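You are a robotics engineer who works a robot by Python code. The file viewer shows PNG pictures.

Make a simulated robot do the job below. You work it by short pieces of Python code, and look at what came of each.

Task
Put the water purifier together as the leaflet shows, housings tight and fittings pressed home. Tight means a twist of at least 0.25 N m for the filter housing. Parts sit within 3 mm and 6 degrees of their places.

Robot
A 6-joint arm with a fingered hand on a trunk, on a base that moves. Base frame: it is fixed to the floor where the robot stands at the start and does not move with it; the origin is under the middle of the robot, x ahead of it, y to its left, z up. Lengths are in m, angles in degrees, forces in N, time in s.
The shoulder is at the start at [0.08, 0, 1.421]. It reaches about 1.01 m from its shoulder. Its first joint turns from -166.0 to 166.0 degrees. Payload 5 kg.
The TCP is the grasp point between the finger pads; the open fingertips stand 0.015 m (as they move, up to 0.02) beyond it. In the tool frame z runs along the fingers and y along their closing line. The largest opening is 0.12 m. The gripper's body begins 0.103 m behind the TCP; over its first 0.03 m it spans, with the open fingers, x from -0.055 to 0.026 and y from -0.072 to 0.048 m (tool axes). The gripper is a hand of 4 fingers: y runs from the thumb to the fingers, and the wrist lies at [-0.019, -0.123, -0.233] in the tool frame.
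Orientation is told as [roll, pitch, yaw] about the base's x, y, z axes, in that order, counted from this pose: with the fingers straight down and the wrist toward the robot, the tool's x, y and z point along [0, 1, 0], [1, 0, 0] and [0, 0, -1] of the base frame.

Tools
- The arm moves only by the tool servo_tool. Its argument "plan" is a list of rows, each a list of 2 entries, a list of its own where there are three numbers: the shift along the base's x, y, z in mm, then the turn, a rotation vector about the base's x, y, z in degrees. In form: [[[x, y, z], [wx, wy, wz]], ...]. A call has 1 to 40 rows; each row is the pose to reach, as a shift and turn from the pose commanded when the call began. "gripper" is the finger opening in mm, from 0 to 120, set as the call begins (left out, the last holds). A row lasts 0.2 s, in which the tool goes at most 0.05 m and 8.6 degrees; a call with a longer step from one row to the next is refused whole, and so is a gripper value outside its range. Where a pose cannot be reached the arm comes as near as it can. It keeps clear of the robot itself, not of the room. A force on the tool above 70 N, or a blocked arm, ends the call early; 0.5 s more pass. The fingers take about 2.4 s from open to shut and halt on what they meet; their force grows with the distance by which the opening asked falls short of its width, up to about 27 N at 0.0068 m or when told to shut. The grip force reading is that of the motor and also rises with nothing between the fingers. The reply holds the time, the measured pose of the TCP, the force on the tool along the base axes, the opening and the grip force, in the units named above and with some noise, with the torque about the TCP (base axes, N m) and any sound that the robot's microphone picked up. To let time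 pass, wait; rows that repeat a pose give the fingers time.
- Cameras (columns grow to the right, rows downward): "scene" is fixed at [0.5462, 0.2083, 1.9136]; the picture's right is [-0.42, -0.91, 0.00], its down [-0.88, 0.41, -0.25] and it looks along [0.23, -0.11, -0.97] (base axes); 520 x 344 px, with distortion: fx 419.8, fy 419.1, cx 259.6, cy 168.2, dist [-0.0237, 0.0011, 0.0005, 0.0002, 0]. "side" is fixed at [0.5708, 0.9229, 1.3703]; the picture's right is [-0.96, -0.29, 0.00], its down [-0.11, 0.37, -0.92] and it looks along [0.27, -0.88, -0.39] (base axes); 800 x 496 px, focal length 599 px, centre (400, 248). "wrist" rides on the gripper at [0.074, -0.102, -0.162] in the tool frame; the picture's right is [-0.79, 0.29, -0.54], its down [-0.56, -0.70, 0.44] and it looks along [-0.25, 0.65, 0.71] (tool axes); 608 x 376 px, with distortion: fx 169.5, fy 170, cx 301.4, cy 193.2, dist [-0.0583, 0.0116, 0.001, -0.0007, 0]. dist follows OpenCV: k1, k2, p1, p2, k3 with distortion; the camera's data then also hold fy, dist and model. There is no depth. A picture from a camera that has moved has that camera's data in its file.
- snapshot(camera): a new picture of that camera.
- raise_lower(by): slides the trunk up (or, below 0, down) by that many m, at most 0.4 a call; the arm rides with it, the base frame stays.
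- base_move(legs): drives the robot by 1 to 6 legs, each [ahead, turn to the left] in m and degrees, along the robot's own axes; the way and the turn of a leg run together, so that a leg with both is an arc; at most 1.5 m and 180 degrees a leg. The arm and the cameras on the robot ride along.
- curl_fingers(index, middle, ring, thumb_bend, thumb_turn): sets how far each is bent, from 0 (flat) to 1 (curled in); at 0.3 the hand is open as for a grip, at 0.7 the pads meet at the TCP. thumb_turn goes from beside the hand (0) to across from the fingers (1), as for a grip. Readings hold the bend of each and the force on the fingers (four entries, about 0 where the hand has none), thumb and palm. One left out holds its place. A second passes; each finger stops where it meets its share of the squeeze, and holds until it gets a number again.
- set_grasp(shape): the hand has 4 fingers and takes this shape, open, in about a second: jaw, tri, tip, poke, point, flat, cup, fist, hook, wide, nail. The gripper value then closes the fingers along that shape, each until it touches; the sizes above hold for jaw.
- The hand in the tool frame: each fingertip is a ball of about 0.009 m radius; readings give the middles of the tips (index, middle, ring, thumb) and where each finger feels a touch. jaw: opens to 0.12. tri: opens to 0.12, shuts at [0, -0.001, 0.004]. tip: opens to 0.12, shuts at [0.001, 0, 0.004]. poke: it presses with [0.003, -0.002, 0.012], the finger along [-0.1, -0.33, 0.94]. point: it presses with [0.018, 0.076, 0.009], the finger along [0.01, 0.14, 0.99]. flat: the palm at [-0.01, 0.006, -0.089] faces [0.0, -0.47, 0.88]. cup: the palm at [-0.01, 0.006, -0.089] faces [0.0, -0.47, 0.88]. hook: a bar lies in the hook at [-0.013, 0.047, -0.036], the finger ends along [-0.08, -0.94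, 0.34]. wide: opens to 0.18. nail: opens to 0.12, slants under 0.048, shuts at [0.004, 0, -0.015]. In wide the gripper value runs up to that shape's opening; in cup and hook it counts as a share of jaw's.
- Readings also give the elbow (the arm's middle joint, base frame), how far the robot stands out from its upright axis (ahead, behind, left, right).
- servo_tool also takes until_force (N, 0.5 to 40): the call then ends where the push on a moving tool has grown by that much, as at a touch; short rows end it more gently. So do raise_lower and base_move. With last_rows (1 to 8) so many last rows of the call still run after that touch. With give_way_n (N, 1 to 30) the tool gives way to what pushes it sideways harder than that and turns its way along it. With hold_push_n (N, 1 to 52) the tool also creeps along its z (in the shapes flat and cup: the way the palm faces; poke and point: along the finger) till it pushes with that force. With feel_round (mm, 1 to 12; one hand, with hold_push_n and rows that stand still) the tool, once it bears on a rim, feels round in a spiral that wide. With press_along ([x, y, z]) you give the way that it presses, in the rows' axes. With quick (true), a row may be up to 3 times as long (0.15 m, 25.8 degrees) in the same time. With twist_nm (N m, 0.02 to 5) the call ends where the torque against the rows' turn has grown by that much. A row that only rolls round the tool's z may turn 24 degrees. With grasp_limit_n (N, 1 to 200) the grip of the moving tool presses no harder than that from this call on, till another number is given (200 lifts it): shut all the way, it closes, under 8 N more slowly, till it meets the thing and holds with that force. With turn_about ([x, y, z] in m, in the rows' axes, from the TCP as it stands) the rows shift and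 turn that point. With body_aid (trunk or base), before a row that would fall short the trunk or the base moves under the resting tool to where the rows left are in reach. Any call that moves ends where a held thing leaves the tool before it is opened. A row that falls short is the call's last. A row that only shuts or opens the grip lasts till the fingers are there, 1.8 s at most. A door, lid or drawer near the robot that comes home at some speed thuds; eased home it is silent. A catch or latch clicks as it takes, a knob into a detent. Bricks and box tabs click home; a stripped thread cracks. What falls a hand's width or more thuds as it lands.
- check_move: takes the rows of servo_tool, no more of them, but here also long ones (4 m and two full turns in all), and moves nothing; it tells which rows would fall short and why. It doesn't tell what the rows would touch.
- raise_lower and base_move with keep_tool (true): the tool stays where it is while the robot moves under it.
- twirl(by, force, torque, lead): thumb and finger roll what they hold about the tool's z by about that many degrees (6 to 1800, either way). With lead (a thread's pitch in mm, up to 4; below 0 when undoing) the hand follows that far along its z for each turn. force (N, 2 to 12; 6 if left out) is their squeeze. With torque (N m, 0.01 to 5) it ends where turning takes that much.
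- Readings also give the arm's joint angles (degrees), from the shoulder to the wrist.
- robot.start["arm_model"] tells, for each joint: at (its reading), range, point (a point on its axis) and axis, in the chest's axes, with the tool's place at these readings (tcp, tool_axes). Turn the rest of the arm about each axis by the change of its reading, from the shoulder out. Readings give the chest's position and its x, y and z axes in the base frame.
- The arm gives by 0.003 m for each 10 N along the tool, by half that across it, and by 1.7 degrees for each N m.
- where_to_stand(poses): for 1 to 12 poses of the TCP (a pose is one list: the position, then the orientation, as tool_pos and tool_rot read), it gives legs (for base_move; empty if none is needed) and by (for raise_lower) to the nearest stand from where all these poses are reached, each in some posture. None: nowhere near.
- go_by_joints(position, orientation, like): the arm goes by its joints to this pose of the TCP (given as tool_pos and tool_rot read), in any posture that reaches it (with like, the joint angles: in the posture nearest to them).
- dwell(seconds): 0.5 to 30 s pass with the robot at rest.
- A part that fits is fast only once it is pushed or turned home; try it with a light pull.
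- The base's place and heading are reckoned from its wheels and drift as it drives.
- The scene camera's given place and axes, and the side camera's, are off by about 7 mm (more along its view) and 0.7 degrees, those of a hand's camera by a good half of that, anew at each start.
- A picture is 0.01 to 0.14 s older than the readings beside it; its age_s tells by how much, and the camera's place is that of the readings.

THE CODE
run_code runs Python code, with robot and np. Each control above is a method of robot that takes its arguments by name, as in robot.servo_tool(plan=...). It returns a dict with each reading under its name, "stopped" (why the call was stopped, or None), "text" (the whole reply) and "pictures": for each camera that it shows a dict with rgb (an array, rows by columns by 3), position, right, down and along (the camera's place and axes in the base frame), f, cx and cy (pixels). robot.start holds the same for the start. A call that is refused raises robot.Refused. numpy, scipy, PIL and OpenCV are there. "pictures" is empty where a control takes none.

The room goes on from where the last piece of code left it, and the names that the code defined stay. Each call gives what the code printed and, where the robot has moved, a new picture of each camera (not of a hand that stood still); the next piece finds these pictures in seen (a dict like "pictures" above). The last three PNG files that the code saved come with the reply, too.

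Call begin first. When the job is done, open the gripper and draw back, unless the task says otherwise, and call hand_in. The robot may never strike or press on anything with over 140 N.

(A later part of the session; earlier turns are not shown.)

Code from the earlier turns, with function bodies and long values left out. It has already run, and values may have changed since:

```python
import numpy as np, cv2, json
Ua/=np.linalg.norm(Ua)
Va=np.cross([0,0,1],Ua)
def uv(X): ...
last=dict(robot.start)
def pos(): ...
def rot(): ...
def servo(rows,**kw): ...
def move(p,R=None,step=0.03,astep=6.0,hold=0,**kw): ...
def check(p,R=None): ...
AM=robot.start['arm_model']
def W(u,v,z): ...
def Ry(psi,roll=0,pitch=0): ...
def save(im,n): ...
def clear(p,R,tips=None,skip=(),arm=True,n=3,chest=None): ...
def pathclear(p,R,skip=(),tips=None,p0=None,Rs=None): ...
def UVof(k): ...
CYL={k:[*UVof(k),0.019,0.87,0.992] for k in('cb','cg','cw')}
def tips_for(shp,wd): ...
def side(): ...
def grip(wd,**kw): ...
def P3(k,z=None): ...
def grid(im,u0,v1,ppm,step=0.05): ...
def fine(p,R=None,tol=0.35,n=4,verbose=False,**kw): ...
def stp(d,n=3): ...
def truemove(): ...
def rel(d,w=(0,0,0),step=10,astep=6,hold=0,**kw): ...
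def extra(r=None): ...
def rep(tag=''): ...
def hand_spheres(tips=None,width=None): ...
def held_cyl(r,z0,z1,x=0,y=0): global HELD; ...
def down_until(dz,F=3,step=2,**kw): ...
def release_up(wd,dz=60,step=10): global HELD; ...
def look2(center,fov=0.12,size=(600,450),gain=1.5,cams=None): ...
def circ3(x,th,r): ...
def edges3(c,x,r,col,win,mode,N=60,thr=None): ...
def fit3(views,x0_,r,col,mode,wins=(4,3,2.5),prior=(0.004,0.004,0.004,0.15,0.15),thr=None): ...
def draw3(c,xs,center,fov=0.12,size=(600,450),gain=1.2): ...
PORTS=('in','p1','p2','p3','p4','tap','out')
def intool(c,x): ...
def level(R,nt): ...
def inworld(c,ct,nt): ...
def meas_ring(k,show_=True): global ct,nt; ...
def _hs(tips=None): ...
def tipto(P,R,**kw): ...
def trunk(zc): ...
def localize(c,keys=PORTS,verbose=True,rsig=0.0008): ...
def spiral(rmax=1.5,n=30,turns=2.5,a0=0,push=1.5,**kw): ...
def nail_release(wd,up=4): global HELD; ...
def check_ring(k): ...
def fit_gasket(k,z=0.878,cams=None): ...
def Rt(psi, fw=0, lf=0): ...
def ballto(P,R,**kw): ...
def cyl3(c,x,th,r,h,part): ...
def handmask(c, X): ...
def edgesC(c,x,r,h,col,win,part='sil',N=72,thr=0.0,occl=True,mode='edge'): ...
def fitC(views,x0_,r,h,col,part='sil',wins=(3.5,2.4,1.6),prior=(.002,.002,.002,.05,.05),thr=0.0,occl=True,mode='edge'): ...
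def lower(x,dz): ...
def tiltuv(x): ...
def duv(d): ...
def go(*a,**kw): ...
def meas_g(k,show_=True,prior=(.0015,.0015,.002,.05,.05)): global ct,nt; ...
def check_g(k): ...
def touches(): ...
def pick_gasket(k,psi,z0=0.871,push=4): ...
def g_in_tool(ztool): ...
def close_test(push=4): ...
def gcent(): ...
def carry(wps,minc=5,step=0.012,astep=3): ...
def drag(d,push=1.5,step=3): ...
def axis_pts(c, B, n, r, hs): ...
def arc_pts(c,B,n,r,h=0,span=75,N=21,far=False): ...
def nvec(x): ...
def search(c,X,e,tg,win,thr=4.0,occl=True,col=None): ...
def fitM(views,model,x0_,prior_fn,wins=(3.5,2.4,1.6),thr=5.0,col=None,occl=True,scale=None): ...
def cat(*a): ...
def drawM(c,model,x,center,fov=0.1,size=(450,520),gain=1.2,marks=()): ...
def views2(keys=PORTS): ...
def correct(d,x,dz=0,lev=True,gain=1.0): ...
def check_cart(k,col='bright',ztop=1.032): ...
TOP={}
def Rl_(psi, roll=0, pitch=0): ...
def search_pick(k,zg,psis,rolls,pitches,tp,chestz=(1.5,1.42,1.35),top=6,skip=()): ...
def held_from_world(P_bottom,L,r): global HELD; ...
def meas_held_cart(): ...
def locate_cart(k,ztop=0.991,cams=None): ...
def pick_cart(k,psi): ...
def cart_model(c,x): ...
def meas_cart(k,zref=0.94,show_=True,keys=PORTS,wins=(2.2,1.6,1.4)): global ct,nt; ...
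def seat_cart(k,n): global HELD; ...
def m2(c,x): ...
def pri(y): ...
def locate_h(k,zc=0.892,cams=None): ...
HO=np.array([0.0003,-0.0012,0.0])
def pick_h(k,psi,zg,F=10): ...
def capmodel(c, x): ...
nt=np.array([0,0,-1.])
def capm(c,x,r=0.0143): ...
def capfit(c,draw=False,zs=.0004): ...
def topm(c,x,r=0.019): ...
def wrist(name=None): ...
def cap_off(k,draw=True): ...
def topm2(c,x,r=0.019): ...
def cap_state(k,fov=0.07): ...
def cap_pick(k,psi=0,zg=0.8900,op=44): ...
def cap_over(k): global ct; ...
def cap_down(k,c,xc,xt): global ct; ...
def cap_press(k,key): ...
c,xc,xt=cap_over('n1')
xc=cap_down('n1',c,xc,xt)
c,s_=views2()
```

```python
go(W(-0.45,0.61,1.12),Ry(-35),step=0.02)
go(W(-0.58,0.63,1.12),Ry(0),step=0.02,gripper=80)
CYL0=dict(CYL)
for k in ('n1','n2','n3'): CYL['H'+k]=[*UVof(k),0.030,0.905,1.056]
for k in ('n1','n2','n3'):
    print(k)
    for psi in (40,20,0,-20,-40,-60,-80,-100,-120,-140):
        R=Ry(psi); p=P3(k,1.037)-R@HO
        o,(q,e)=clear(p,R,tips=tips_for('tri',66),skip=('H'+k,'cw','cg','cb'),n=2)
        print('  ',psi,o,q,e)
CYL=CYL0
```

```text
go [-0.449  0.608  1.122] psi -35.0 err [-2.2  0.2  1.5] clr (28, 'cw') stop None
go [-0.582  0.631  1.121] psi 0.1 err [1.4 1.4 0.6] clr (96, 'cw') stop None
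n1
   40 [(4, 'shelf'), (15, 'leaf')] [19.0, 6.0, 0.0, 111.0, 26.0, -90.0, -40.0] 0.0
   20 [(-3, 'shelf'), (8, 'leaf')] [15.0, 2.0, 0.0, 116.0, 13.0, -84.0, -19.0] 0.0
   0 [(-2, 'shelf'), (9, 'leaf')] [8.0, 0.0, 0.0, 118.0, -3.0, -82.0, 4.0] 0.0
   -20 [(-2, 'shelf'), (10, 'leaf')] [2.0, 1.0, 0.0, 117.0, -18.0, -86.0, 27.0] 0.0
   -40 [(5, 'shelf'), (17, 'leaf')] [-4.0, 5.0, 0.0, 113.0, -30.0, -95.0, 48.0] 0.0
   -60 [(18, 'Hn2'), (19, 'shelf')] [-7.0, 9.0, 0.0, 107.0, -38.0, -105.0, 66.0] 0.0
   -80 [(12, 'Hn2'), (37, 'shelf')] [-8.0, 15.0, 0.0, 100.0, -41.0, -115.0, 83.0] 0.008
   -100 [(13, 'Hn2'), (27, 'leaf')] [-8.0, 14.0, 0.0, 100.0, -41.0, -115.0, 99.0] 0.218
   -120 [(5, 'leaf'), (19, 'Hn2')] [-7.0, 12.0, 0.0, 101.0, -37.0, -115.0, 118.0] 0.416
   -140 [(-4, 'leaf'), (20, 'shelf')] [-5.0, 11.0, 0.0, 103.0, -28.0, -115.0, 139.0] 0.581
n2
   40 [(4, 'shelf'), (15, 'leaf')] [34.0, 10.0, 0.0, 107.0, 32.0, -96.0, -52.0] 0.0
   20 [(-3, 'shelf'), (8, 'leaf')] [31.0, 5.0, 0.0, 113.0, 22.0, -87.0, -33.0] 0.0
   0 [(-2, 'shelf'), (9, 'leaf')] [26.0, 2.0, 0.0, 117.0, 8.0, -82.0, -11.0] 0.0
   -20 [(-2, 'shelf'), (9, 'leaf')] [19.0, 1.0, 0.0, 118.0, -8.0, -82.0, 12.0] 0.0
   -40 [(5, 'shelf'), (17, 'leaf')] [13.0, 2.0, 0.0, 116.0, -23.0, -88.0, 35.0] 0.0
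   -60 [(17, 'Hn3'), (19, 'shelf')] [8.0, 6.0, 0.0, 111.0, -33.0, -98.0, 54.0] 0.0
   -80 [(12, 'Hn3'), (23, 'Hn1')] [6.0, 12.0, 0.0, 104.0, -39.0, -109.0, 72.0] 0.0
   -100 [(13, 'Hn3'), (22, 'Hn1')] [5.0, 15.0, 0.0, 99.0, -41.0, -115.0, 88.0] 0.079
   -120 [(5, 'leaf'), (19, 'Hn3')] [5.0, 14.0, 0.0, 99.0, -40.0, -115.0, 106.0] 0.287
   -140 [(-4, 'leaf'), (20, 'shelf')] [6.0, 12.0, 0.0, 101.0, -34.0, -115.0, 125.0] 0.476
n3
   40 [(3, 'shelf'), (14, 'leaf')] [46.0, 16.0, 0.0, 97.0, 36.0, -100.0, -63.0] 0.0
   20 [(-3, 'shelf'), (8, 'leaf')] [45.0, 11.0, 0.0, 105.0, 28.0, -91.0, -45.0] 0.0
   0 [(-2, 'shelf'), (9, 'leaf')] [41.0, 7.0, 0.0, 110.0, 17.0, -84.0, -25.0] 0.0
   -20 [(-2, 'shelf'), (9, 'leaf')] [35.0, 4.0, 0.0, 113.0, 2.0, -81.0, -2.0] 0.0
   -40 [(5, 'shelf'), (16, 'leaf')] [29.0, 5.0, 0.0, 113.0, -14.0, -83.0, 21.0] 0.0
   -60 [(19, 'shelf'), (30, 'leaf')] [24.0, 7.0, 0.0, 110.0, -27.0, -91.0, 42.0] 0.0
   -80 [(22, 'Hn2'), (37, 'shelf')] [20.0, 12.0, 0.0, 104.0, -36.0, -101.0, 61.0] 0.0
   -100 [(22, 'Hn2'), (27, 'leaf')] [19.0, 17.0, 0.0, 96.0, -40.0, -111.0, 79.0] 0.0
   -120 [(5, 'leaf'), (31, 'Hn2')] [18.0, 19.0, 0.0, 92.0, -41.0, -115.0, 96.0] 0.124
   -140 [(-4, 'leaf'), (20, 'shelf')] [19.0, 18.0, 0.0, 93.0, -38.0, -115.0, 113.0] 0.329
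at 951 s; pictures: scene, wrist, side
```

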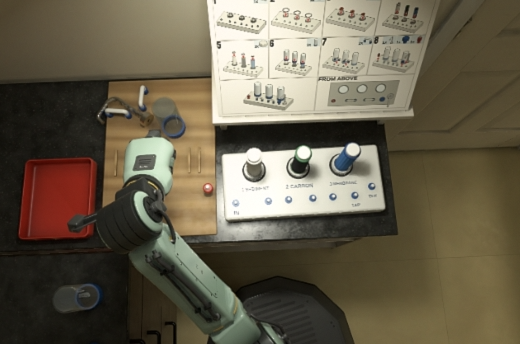

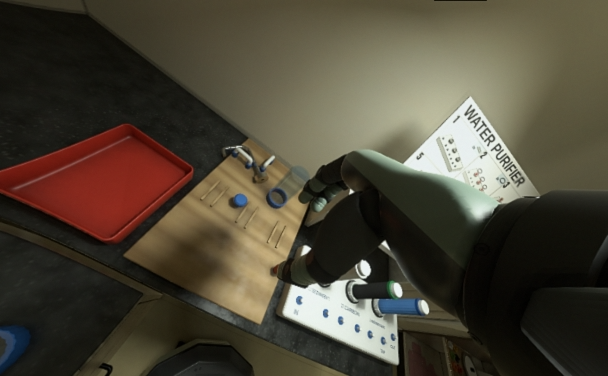

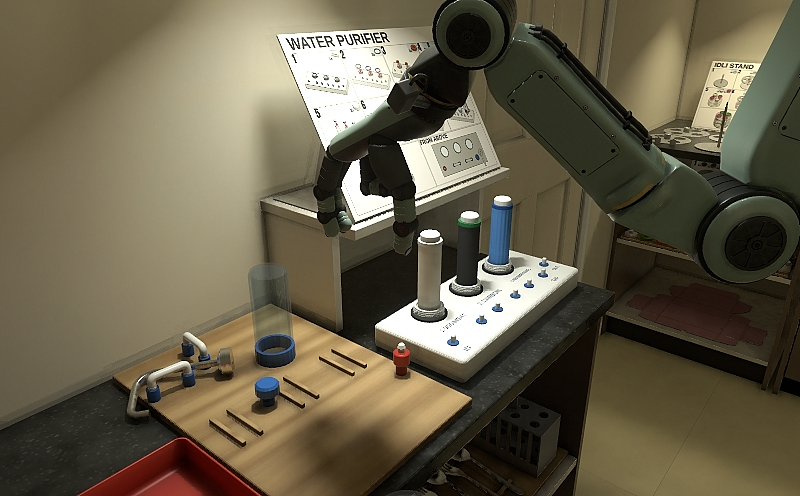

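```python
CYL0=dict(CYL)
for k in ('n1','n2','n3'): CYL['H'+k]=[*UVof(k),0.030,0.905,1.056]
for pitch in (0,-12):
  for k in ('n1','n2','n3'):
    print(k,pitch)
    for psi in ((130,110,90,70,50) if pitch==0 else (110,90,60,30,15,0,-20,-40,-60,-80,-100)):
        R=Rl_(psi,0,pitch); p=P3(k,1.037)-R@HO
        o,(q,e)=clear(p,R,tips=tips_for('tri',66),skip=('H'+k,'cw','cg','cb'),n=2)
        print('  ',psi,o,q,e)
CYL=CYL0; print(AM['range'])
```

```text
n1 0
   130 [(26, 'shelf'), (37, 'leaf')] [19.0, 19.0, 0.0, 93.0, 37.0, -115.0, -113.0] 0.368
   110 [(26, 'Hn2'), (33, 'shelf')] [21.0, 21.0, 0.0, 90.0, 40.0, -115.0, -98.0] 0.154
   90 [(21, 'Hn2'), (21, 'shelf')] [21.0, 20.0, 0.0, 92.0, 40.0, -112.0, -83.0] 0.0
   70 [(10, 'shelf'), (21, 'leaf')] [22.0, 14.0, 0.0, 101.0, 37.0, -103.0, -66.0] 0.0
   50 [(6, 'shelf'), (17, 'leaf')] [21.0, 9.0, 0.0, 108.0, 31.0, -94.0, -49.0] 0.0
n2 0
   130 [(22, 'Hn1'), (26, 'shelf')] [30.0, 17.0, 0.0, 96.0, 33.0, -115.0, -125.0] 0.492
   110 [(13, 'Hn1'), (26, 'Hn3')] [33.0, 20.0, 0.0, 91.0, 39.0, -115.0, -108.0] 0.292
   90 [(15, 'Hn1'), (21, 'Hn3')] [34.0, 22.0, 0.0, 89.0, 40.0, -115.0, -93.0] 0.074
   70 [(10, 'shelf'), (14, 'Hn1')] [35.0, 18.0, 0.0, 95.0, 40.0, -109.0, -77.0] 0.0
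   50 [(6, 'shelf'), (16, 'leaf')] [35.0, 12.0, 0.0, 103.0, 36.0, -100.0, -61.0] 0.0
n3 0
   130 [(22, 'Hn2'), (25, 'shelf')] [40.0, 21.0, 0.0, 91.0, 26.0, -115.0, -138.0] 0.555
   110 [(13, 'Hn2'), (33, 'shelf')] [43.0, 24.0, 0.0, 85.0, 35.0, -115.0, -119.0] 0.373
   90 [(15, 'Hn2'), (20, 'shelf')] [45.0, 26.0, 0.0, 81.0, 39.0, -115.0, -103.0] 0.157
   70 [(10, 'shelf'), (14, 'Hn2')] [46.0, 25.0, 0.0, 84.0, 39.0, -113.0, -88.0] 0.0
   50 [(5, 'shelf'), (16, 'leaf')] [47.0, 19.0, 0.0, 93.0, 38.0, -104.0, -71.0] 0.0
n1 -12
   110 [(20, 'Hn2'), (30, 'shelf')] [25.0, 23.0, 0.0, 81.0, 51.0, -115.0, -99.0] 0.163
   90 [(13, 'Hn2'), (24, 'shelf')] [26.0, 20.0, 0.0, 86.0, 52.0, -111.0, -86.0] 0.0
   60 [(15, 'shelf'), (25, 'leaf')] [27.0, 8.0, 0.0, 103.0, 47.0, -93.0, -64.0] 0.0
   30 [(9, 'shelf'), (20, 'leaf')] [22.0, -2.0, 0.0, 116.0, 29.0, -74.0, -37.0] 0.0
   15 [(7, 'shelf'), (18, 'leaf')] [15.0, -6.0, 0.0, 119.0, 14.0, -67.0, -18.0] 0.0
   0 [(8, 'shelf'), (19, 'leaf')] [8.0, -7.0, 0.0, 121.0, -4.0, -65.0, 5.0] 0.0
   -20 [(8, 'shelf'), (19, 'leaf')] [-2.0, -5.0, 0.0, 119.0, -27.0, -72.0, 34.0] 0.0
   -40 [(13, 'shelf'), (24, 'leaf')] [-10.0, 0.0, 0.0, 113.0, -42.0, -86.0, 55.0] 0.0
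   -60 [(24, 'Hn2'), (24, 'shelf')] [-13.0, 7.0, 0.0, 104.0, -50.0, -101.0, 71.0] 0.0
   -80 [(20, 'Hn2'), (39, 'shelf')] [-13.0, 15.0, 0.0, 94.0, -53.0, -114.0, 85.0] 0.0
   -100 [(21, 'Hn2'), (24, 'leaf')] [-13.0, 15.0, 0.0, 92.0, -52.0, -115.0, 99.0] 0.241
n2 -12
   110 [(19, 'Hn3'), (21, 'Hn1')] [37.0, 23.0, 0.0, 82.0, 50.0, -115.0, -106.0] 0.334
   90 [(13, 'Hn3'), (22, 'Hn1')] [38.0, 24.0, 0.0, 81.0, 51.0, -115.0, -95.0] 0.066
   60 [(15, 'shelf'), (24, 'Hn1')] [41.0, 14.0, 0.0, 96.0, 50.0, -101.0, -74.0] 0.0
   30 [(9, 'shelf'), (20, 'leaf')] [38.0, 2.0, 0.0, 111.0, 39.0, -82.0, -50.0] 0.0
   15 [(7, 'shelf'), (18, 'leaf')] [34.0, -3.0, 0.0, 116.0, 28.0, -73.0, -34.0] 0.0
   0 [(8, 'shelf'), (19, 'leaf')] [28.0, -6.0, 0.0, 120.0, 12.0, -66.0, -15.0] 0.0
   -20 [(8, 'shelf'), (19, 'leaf')] [17.0, -7.0, 0.0, 120.0, -13.0, -66.0, 16.0] 0.0
   -40 [(13, 'shelf'), (24, 'leaf')] [8.0, -4.0, 0.0, 117.0, -33.0, -77.0, 42.0] 0.0
   -60 [(24, 'Hn3'), (24, 'shelf')] [2.0, 3.0, 0.0, 110.0, -45.0, -92.0, 61.0] 0.0
   -80 [(15, 'Hn1'), (20, 'Hn3')] [-0.0, 10.0, 0.0, 101.0, -52.0, -106.0, 76.0] 0.0
   -100 [(9, 'leaf'), (15, 'Hn1')] [0.0, 16.0, 0.0, 92.0, -53.0, -115.0, 90.0] 0.068
n3 -12
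   110 [(20, 'Hn2'), (30, 'shelf')] [47.0, 29.0, 0.0, 72.0, 46.0, -115.0, -116.0] 0.437
   90 [(22, 'Hn2'), (23, 'shelf')] [49.0, 29.0, 0.0, 71.0, 49.0, -115.0, -104.0] 0.172
   60 [(15, 'shelf'), (24, 'Hn2')] [51.0, 22.0, 0.0, 83.0, 51.0, -106.0, -83.0] 0.0
   30 [(8, 'shelf'), (20, 'leaf')] [51.0, 10.0, 0.0, 101.0, 45.0, -89.0, -60.0] 0.0
   15 [(6, 'shelf'), (17, 'leaf')] [49.0, 4.0, 0.0, 108.0, 37.0, -79.0, -47.0] 0.0
   0 [(8, 'shelf'), (19, 'leaf')] [44.0, 0.0, 0.0, 113.0, 25.0, -71.0, -31.0] 0.0
   -20 [(7, 'shelf'), (19, 'leaf')] [36.0, -3.0, 0.0, 117.0, 2.0, -65.0, -3.0] 0.0
   -40 [(13, 'shelf'), (24, 'leaf')] [26.0, -2.0, 0.0, 116.0, -21.0, -69.0, 26.0] 0.0
   -60 [(24, 'shelf'), (26, 'Hn2')] [18.0, 2.0, 0.0, 111.0, -38.0, -81.0, 49.0] 0.0
   -80 [(15, 'Hn2'), (39, 'shelf')] [14.0, 9.0, 0.0, 102.0, -48.0, -96.0, 67.0] 0.0
   -100 [(8, 'leaf'), (15, 'Hn2')] [13.0, 17.0, 0.0, 91.0, -52.0, -109.0, 82.0] 0.0
[[-164.0, 164.0], [-66.0, 124.0], [0.0, 0.0], [2.0, 147.0], [-164.0, 164.0], [-115.0, 115.0], [-172.0, 172.0]]
at 951 s; pictures: none, as the robot has not moved
```

```python
go(P3('h2',1.10)-0.03*Va,Ry(0),step=0.02,hold=2)
x,V=locate_h('h2',0.8925)
save(np.hstack([draw3(v,[(x,0.0298),(lower(x,0.0205),0.0298),(lower(x,-0.127),0.028)],x[:3]+[0,0,0.05],fov=0.25,size=(600,600),gain=1.5) for v in V]),'a.png')
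R=Ry(0); p=P3('h2',1.0)-R@HO; print(clear(p,R,tips=tips_for('tri',80),skip=('h2',)),check(p,R))
```

```text
go [-0.585  0.792  1.098] psi 0.1 err [-2.3 -0.  -2. ] clr (62, 'leaf') stop None
h2 [-583.8  824.3  891.2] 0.39 [72, 71]
([(55, 'leaf'), (63, 'shelf'), (71, 'legL')], ([-12.0, 25.0, 0.0, 77.0, -16.0, -69.0, 26.0], 0.0)) every row is in reach
fingertips at the last pose, as now bent (base frame): [[1.035, 0.229, 0.995], [1.026, 0.209, 0.996], [0.965, 0.209, 1.065], [0.939, 0.255, 0.997]]
at 953 s; pictures: scene, wrist, side, a.png
```

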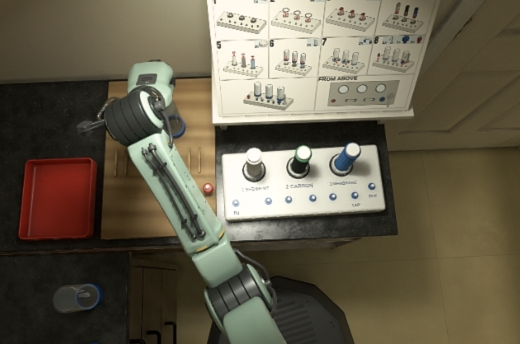

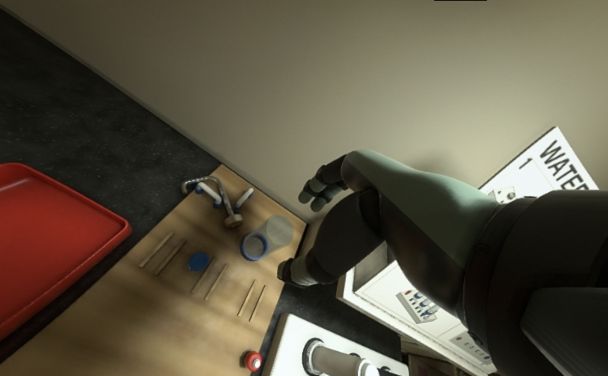

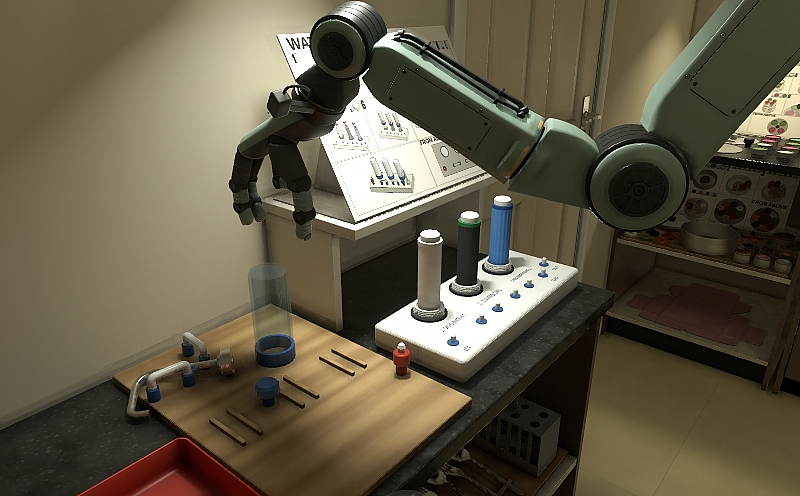

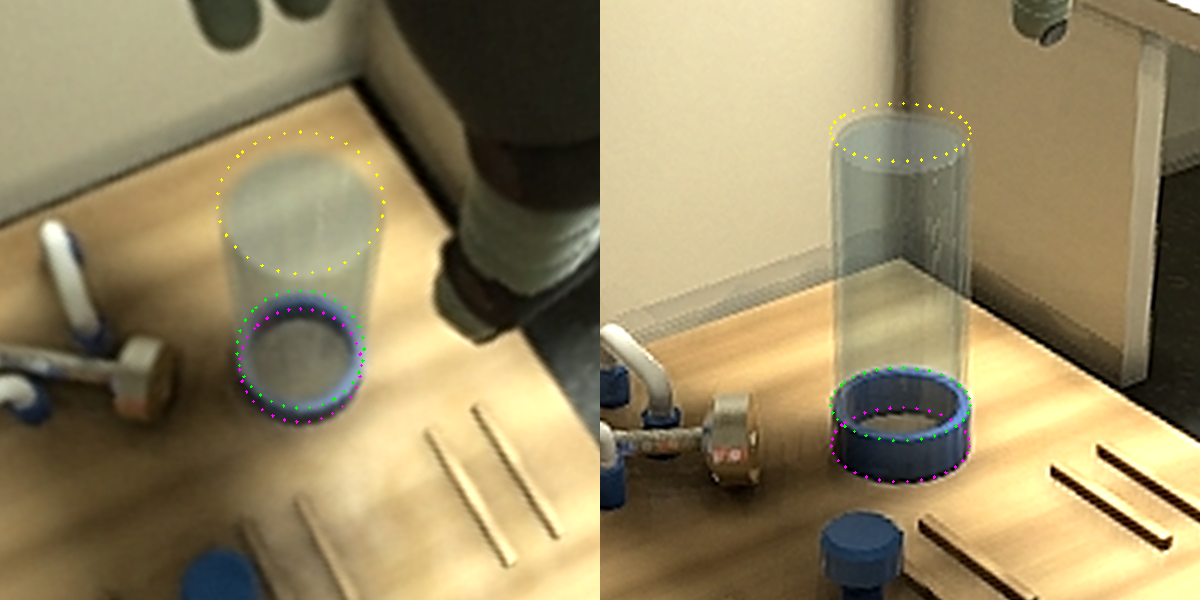

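```python
pick_h('h2',0,0.998)
print(last['fingertips'])
rel([0,0,15],step=4); rep()
def hm(c,x):
    # x: bottom centre of the housing, tilt
    n=nvec(x); B=x[:3]
    return cat(axis_pts(c,B,n,0.0298,np.linspace(0.004,0.017,4)),arc_pts(c,B,n,0.0298,0.0003,span=80,N=25),axis_pts(c,B,n,0.0278,np.linspace(0.03,0.115,12)))
go(W(-0.60,0.70,1.10),Ry(0),step=0.015,hold=2)
ct=np.array([HO[0],HO[1],0.998-0.8705]); nt=np.array([0,0,-1.])
c=wrist(); s_=side(); s_['tp'],s_['tR']=c['tp'],c['tR']
x0=inworld(c,ct,nt)
xh,e,n=fitM([c,s_],hm,x0,lambda y:(y-x0)/np.array([.003,.003,.002,.02,.02]),thr=3); print(e,n,intool(c,xh),tiltuv(xh))
save(np.hstack([drawM(v,hm,xh,xh[:3]+[0,0,0.06],fov=0.15,size=(500,650),gain=1.5) for v in (c,s_)]),'a.png')
```

```text
go [-0.586  0.83   1.043] psi 0.1 err [5.3 0.1 0.2] clr (19, 'h2') stop None
go [-0.581  0.823  0.996] psi 0.2 err [-3.3 -1.5 -1.8] clr (55, 'leaf') stop None
 uvz [-0.581, 0.823, 0.996] psi 0.2 rp [-0.3, -0.1] F [0.13, 0.03, 0.03] T [-0.01, -0.03, 0.0] w 0.0498 g 10.5 ff [5.2, 3.8, 0.0, 0.1, 9.0, 0.0] ['touch: [[0.0115, 0.0275, 0.0052], [-0.0086, 0.026, 0.0039], -, [0.0018, -0.0277, 0.0032]]']
[[0.0113, 0.0338, 0.005], [-0.0115, 0.0325, 0.0042], [-0.0327, -0.0082, -0.0713], [-0.0002, -0.0351, 0.0034]]
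 uvz [-0.58, 0.822, 1.012] psi 0.2 rp [-0.3, -0.1] F [-0.4, 0.4, -0.8] T [-0.01, 0.01, 0.01] w 0.0498 g 10.4 ff [5.6, 3.4, 0.1, 0.0, 9.3, 0.1] ['touch: [[0.0106, 0.0271, 0.0044], [-0.0097, 0.0251, 0.0033], -, [0.0018, -0.0279, 0.0023]]']
go [-0.602  0.7    1.101] psi -0.4 err [1.1 2.  1. ] clr (12, 'board') stop None
0.4 [50, 51] (array([ 0.0034, -0.0025,  0.123 ]), array([ 0.057 , -0.0995, -0.9934])) [-3.1 -5.7]
at 962 s; pictures: scene, wrist, side, a.png
```

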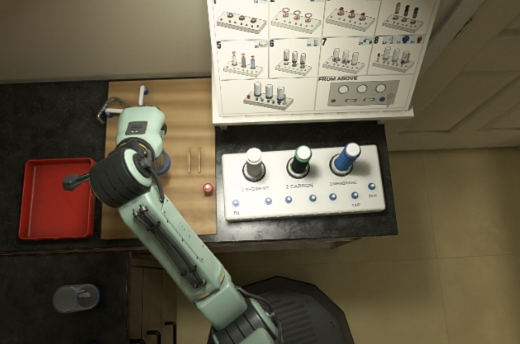

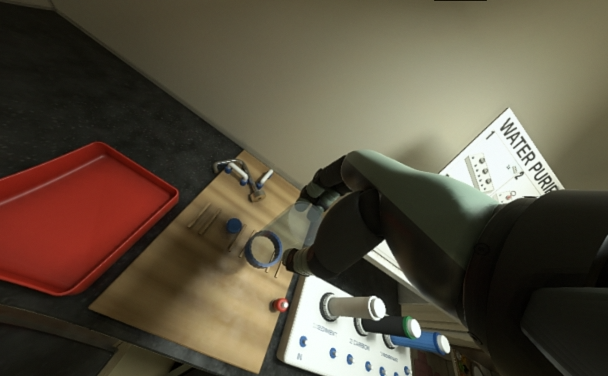

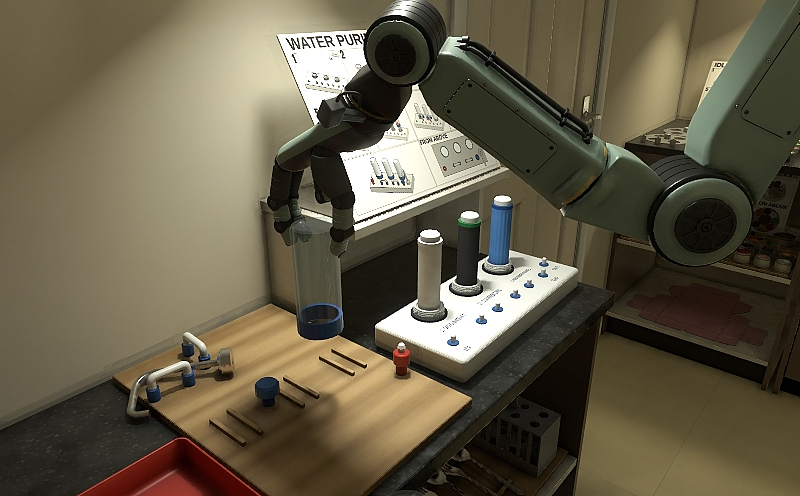

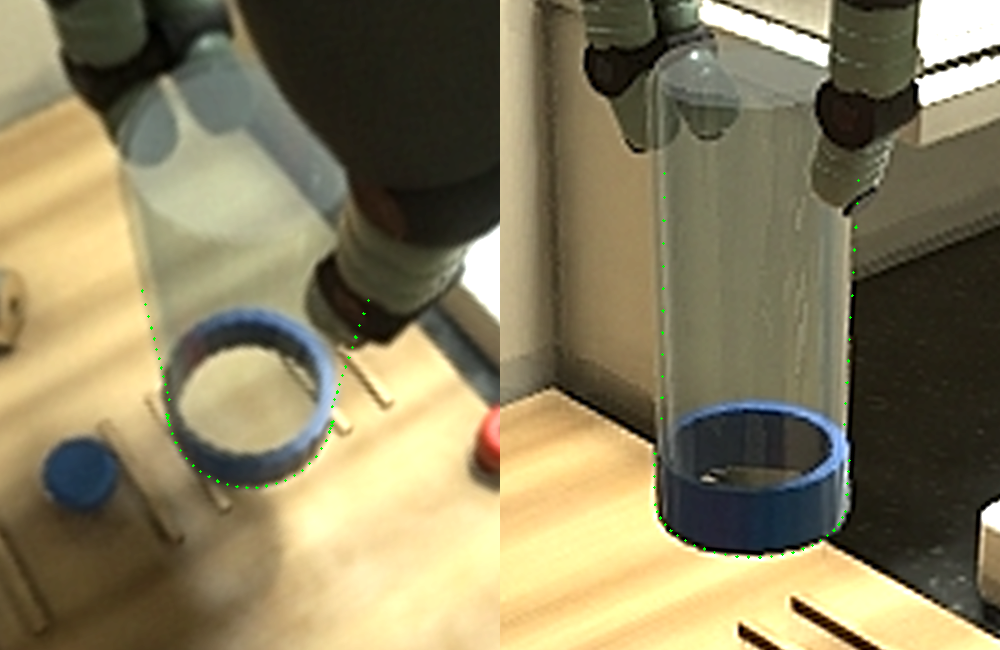

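```python
def gripc():
    T=np.array(last['fingertips'])[[0,1,3]]; A_=2*(T[1:,:2]-T[0,:2]); b=(T[1:,:2]**2).sum(1)-(T[0,:2]**2).sum(); cxy=np.linalg.solve(A_,b); return np.r_[cxy,T[:,2].mean()]
print(gripc())
def hfit(V,B0,G,pr=(.004,.004,.002),wins=(4,2.5,1.6),occl=True):
    def full(y):
        n=G-y; return np.r_[y,n[:2]/n[2]]
    def mod(c,y):
        x=full(y); n=nvec(x); B=x[:3]
        return cat(axis_pts(c,B,n,0.0296,np.linspace(0.004,0.017,4)),arc_pts(c,B,n,0.0296,0.0003,span=82,N=31),arc_pts(c,B,n,0.0293,0.0205,span=82,N=31,far=True))
    y,e,n=fitM(V,mod,B0,lambda y:(y-B0)/np.array(pr),col='blue',thr=5,wins=wins,scale=[.001]*3,occl=occl)
    return full(y),e,n,(lambda c,x:mod(c,x[:3]))
GCh=np.array([0.001,-0.0005,0.004])
G=c['tp']+c['tR']@GCh
xh,e,n,mod=hfit([c,s_],inworld(c,ct,nt)[:3],G); print(e,n,intool(c,xh),tiltuv(xh))
save(np.hstack([drawM(v,mod,xh,xh[:3]+[0,0,0.01],fov=0.1,size=(500,500),gain=1.5) for v in (c,s_)]),'a.png')
```

```text
[ 0.0022 -0.0003  0.0043]
0.5 [52, 67] (array([ 0.0021, -0.0023,  0.125 ]), array([-0.0088,  0.015 , -0.9998])) [0.7 0.9]
at 962 s; pictures: a.png
```

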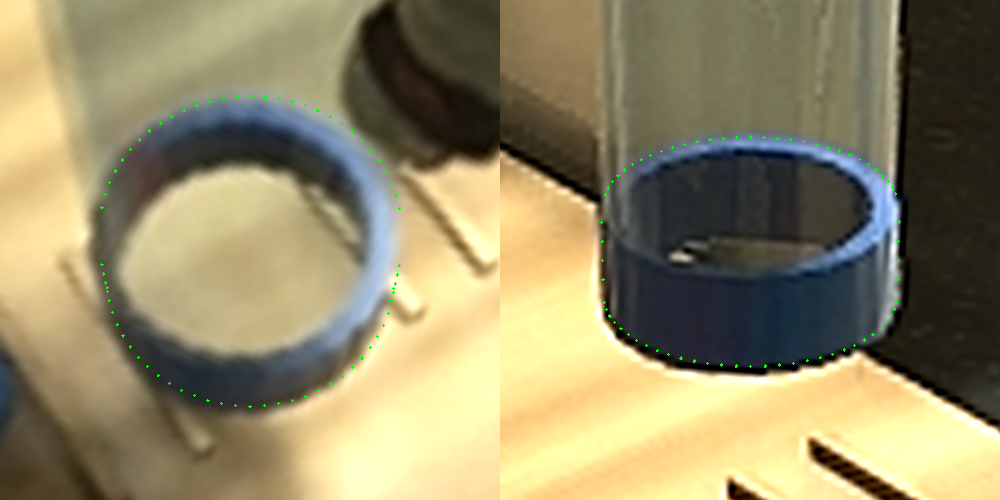

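```python
ct=np.array([0.002,-0.002,0.125]); held_cyl(0.030,-0.019,0.125)
R=Ry(-50); k='n3'
pA=P3(k,1.060)-R@ct
carry([(W(-0.58,0.64,1.20),Ry(-15)),(W(-0.20,0.61,1.21),R),(pA,R)],step=0.015,astep=3)
servo([[[0,0,0],[0,0,0]]]*2)
def h_state(k,fov=0.12,draw=True,keys=None):
    global ct
    c,s_=views2(keys or PORTS); G=c['tp']+c['tR']@GCh
    xh,e,n,mod=hfit([c,s_],inworld(c,ct,nt)[:3],G,pr=(.003,.003,.001)); print(' h',e,n,'tool',np.round(intool(c,xh)[0]*1000,1),'tilt',tiltuv(xh),'off',duv(xh[:3]-P3(k,0.905)),'grip off',duv(G-P3(k,0.905)))
    if draw: save(np.hstack([drawM(v,mod,xh,xh[:3],fov=fov,size=(500,500),gain=1.3) for v in (c,s_)]),'a.png')
    return xh,G,c,s_
xh,G,c,s_=h_state('n3')
```

```text
[-0.581  0.645  1.194] 0.0497 [5.7, 3.6, 0.0, 0.1, 9.2, 0.0] ['touch: [[0.0111, 0.0269, 0.0053], [-0.0092, 0.0255, 0.004], -, [0.0011, -0.0277, 0.0028]]', 'out of reach, approached as far as the arm can: row 8 (row 8: joint 5 at its end (1 is at the shoulder); short by 0.006 m and 1.0 degrees)']
[-0.566  0.644  1.193] 0.0497 [5.5, 3.6, 0.1, 0.0, 9.1, 0.0] ['touch: [[0.0113, 0.0267, 0.0051], [-0.0078, 0.0249, 0.0045], -, [0.0005, -0.0275, 0.0032]]', 'out of reach, approached as far as the arm can: row 2 (row 2: joint 5 at its end (1 is at the shoulder); short by 0.015 m and 2.0 degrees)']
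[-0.16   0.684  1.186] 0.0488 [5.1, 3.6, 0.0, 0.0, 8.8, 0.0] ['touch: [[0.01, 0.0274, 0.0048], [-0.0091, 0.0253, 0.0038], -, [-0.0002, -0.0274, 0.0039]]']
  loc [-0.98  0.03 -0.8 ] [-0.    0.    0.01] ['p1', 'p2', 'p3', 'p4', 'tap', 'out'] 0.17
 h 0.37 [59, 70] tool [  1.8   0.3 125.2] tilt [-0.5 -0.9] off [  2.8   1.4 154.9] grip off [  1.7  -0.5 276.1]
at 972 s; pictures: scene, wrist, side, a.png
```

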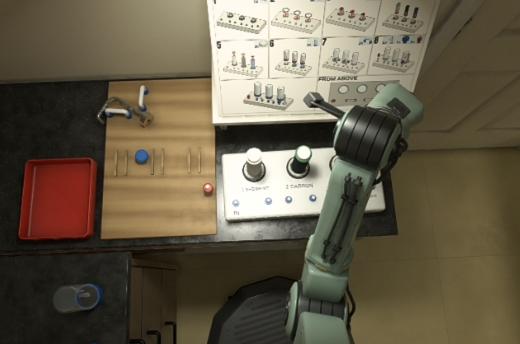

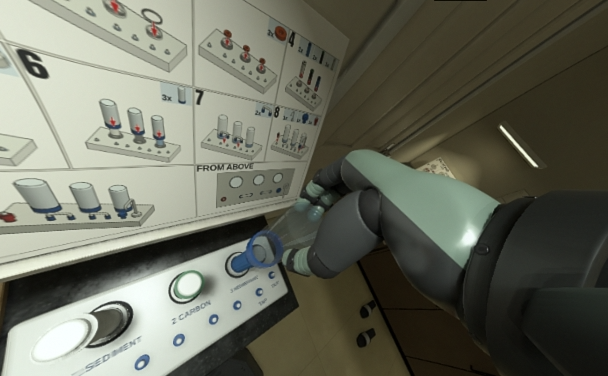

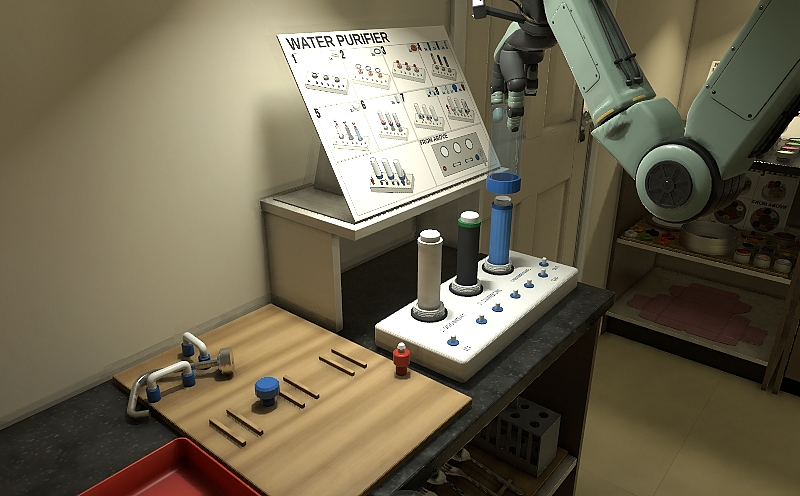

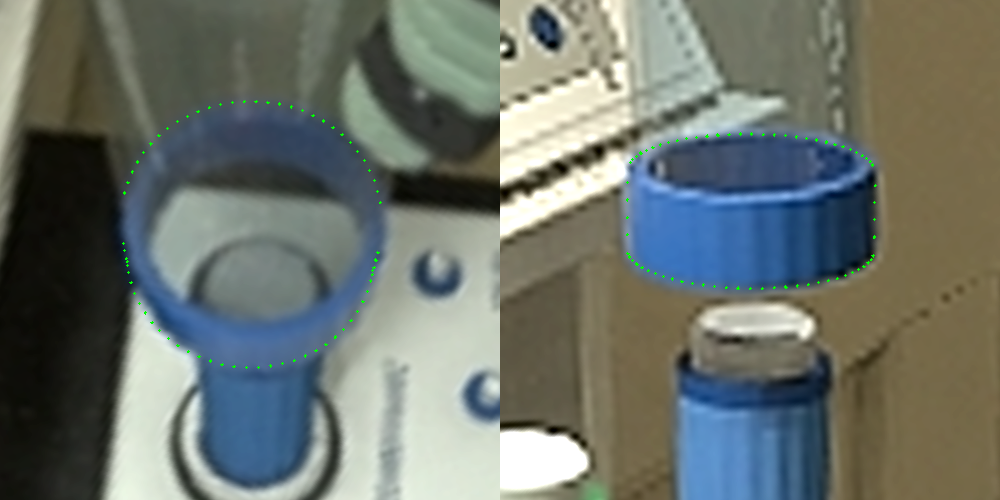

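```python
def carry(wps,minc=5,step=0.012,astep=3):
    p0,Rs=pos(),rot()
    for p,R in wps:
        c=pathclear(p,R,p0=p0,Rs=Rs); p0,Rs=p,R
        if c[0]<minc: raise Exception(f'clearance {c} to {uv(p)}')
    for p,R in wps:
        t=check(p,R)
        if not t.startswith('every'): raise Exception(t)
        r=move(p,R,step=step,astep=astep); print(uv(pos()),last['width'],last['finger forces'],[l for l in extra() if not l.startswith('touch')])
        if r['stopped']: raise Exception(r['stopped'])
ct=intool(c,xh)[0]
d=xh[:3]-P3('n3',0.905); rel(np.r_[-d[:2],0]*1000-0.5*Ua-0.5*Va,step=2,hold=2)
r=rel([0,0,-55],step=3,until_force=2.5,hold=2); print(r['stopped']); rep()
xh,G,c,s_=h_state('n3')
```

```text
None
 uvz [-0.164, 0.68, 1.13] psi -49.9 rp [0.0, -0.6] F [0.17, 0.09, -1.26] T [0.03, 0.0, -0.02] w 0.0491 g 9.6 ff [5.6, 3.5, 0.0, 0.0, 9.3, 0.0] ['touch: [[0.0112, 0.027, 0.0053], [-0.0086, 0.0252, 0.0034], -, [0.0014, -0.029, 0.0043]]']
  loc [-1.03  0.48 -0.08] [0.   0.   0.02] ['p1', 'p2', 'p3', 'p4', 'tap', 'out'] 0.15
 h 0.54 [51, 56] tool [  1.7   0.6 125.4] tilt [-0.7 -1. ] off [-0.5 -1.  99.6] grip off [ -1.8  -3.1 221. ]
at 977 s; pictures: scene, wrist, side, a.png
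```

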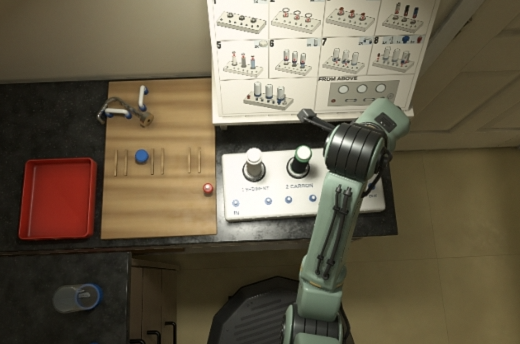

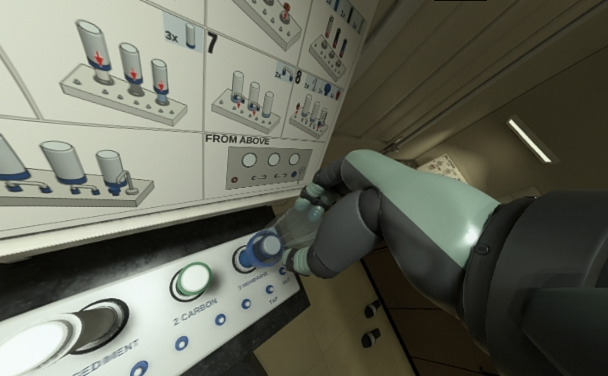

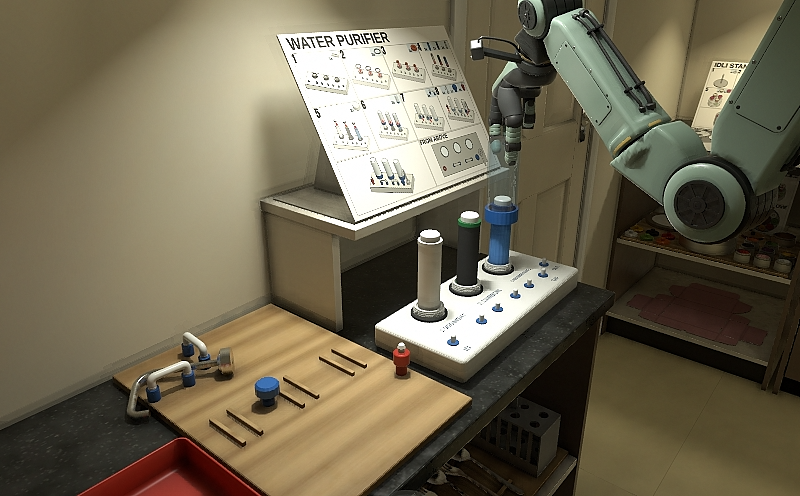

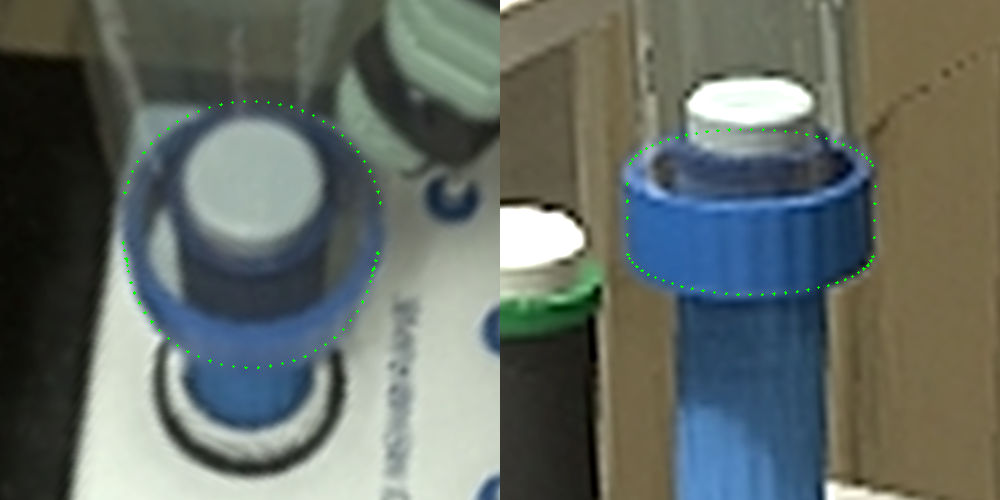

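```python
ct=intool(c,xh)[0]
def hcorr(xh,k,dz=0,lev=True):
    d=xh[:3]-P3(k,0.905); n=nvec(xh); w=np.cross(n,[0,0,1.]) if lev else np.zeros(3); arm=rot()@ct
    sh=np.r_[-d[:2],dz/1000]-np.cross(w,arm)
    return rel(sh*1000,np.degrees(w),step=3,astep=1.0,hold=2,until_force=2.5)
r=hcorr(xh,'n3',dz=21.5-(xh[2]-0.905)*1000); print(r['stopped']); rep()
xh,G,c,s_=h_state('n3')
```

```text
None
 uvz [-0.162, 0.684, 1.051] psi -49.8 rp [-0.1, 0.6] F [0.3, 0.26, -1.41] T [-0.01, 0.01, 0.02] w 0.0485 g 10.3 ff [5.9, 3.5, 0.0, 0.0, 9.3, 0.0] ['touch: [[0.0103, 0.0267, 0.005], [-0.009, 0.0247, 0.0031], -, [0.0011, -0.0268, 0.0035]]']
  loc [-0.23 -0.78 -0.6 ] [-0.01  0.    0.01] ['p2', 'p3', 'p4', 'tap'] 0.19
 h 0.39 [51, 57] tool [  3.2  -3.9 125. ] tilt [2.3 0.7] off [-4.3 -0.2 21. ] grip off [  0.5   1.4 141.9]
at 983 s; pictures: scene, wrist, side, a.png
```

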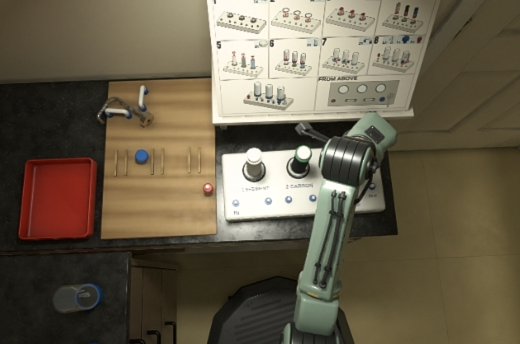

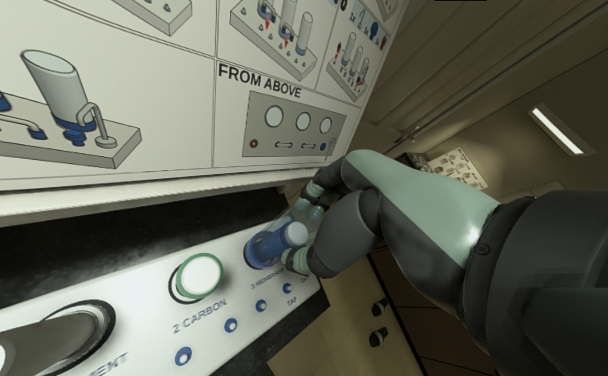

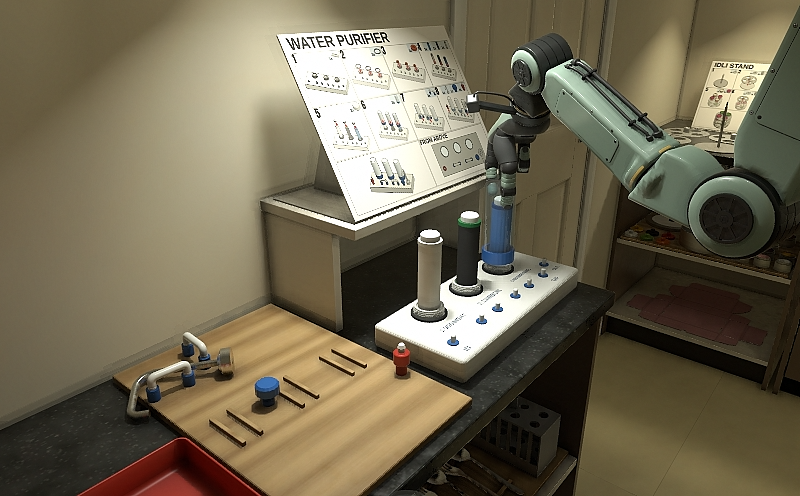

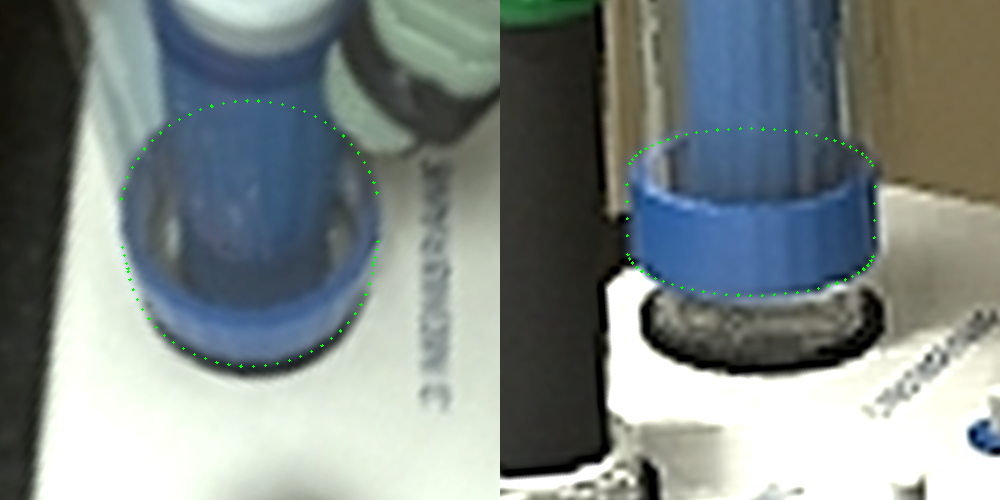

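```python
ct=intool(c,xh)[0]
xq=xh.copy(); xq[:2]=P3('n3')[:2]+0.85*(xh[:2]-P3('n3')[:2]); xq[3:]*=0.85
r=hcorr(xq,'n3',dz=-1.5); print(r['stopped']); rep()
xh,G,c,s_=h_state('n3',draw=False)
def h_draw(k,xh,c,s_,fov=0.1):
    ims=[]
    for v in (c,s_):
        ims.append(draw3(v,[(xh,0.0298),(lower(xh,-0.0205),0.0298),(np.r_[P3(k,0.9065),0,0],0.030)],P3(k,0.925),fov=fov,size=(550,500),gain=1.2))
    save(np.vstack([look2(P3(k,0.925),fov=fov,cams=(c,s_),gain=1.2,size=(550,500)),np.hstack(ims)]),'a.png')
h_draw('n3',xh,c,s_)
```

```text
None
 uvz [-0.162, 0.684, 1.05] psi -49.9 rp [-1.0, -0.9] F [0.22, -0.11, -0.77] T [0.02, 0.02, 0.03] w 0.0485 g 9.8 ff [5.9, 3.6, 0.0, 0.0, 9.4, 0.0] ['touch: [[0.0108, 0.0273, 0.0052], [-0.0089, 0.0257, 0.0039], -, [0.0015, -0.0276, 0.0038]]']
  loc [ 1.28  0.16 -0.93] [-0.   -0.    0.01] ['p2', 'p3', 'p4', 'tap'] 0.18
 h 0.37 [43, 56] tool [  1.3  -0.7 125. ] tilt [-1.2  0.1] off [ 0.8  0.4 19.2] grip off [ -1.7   0.7 140.2]
at 984 s; pictures: scene, wrist, side, a.png
```

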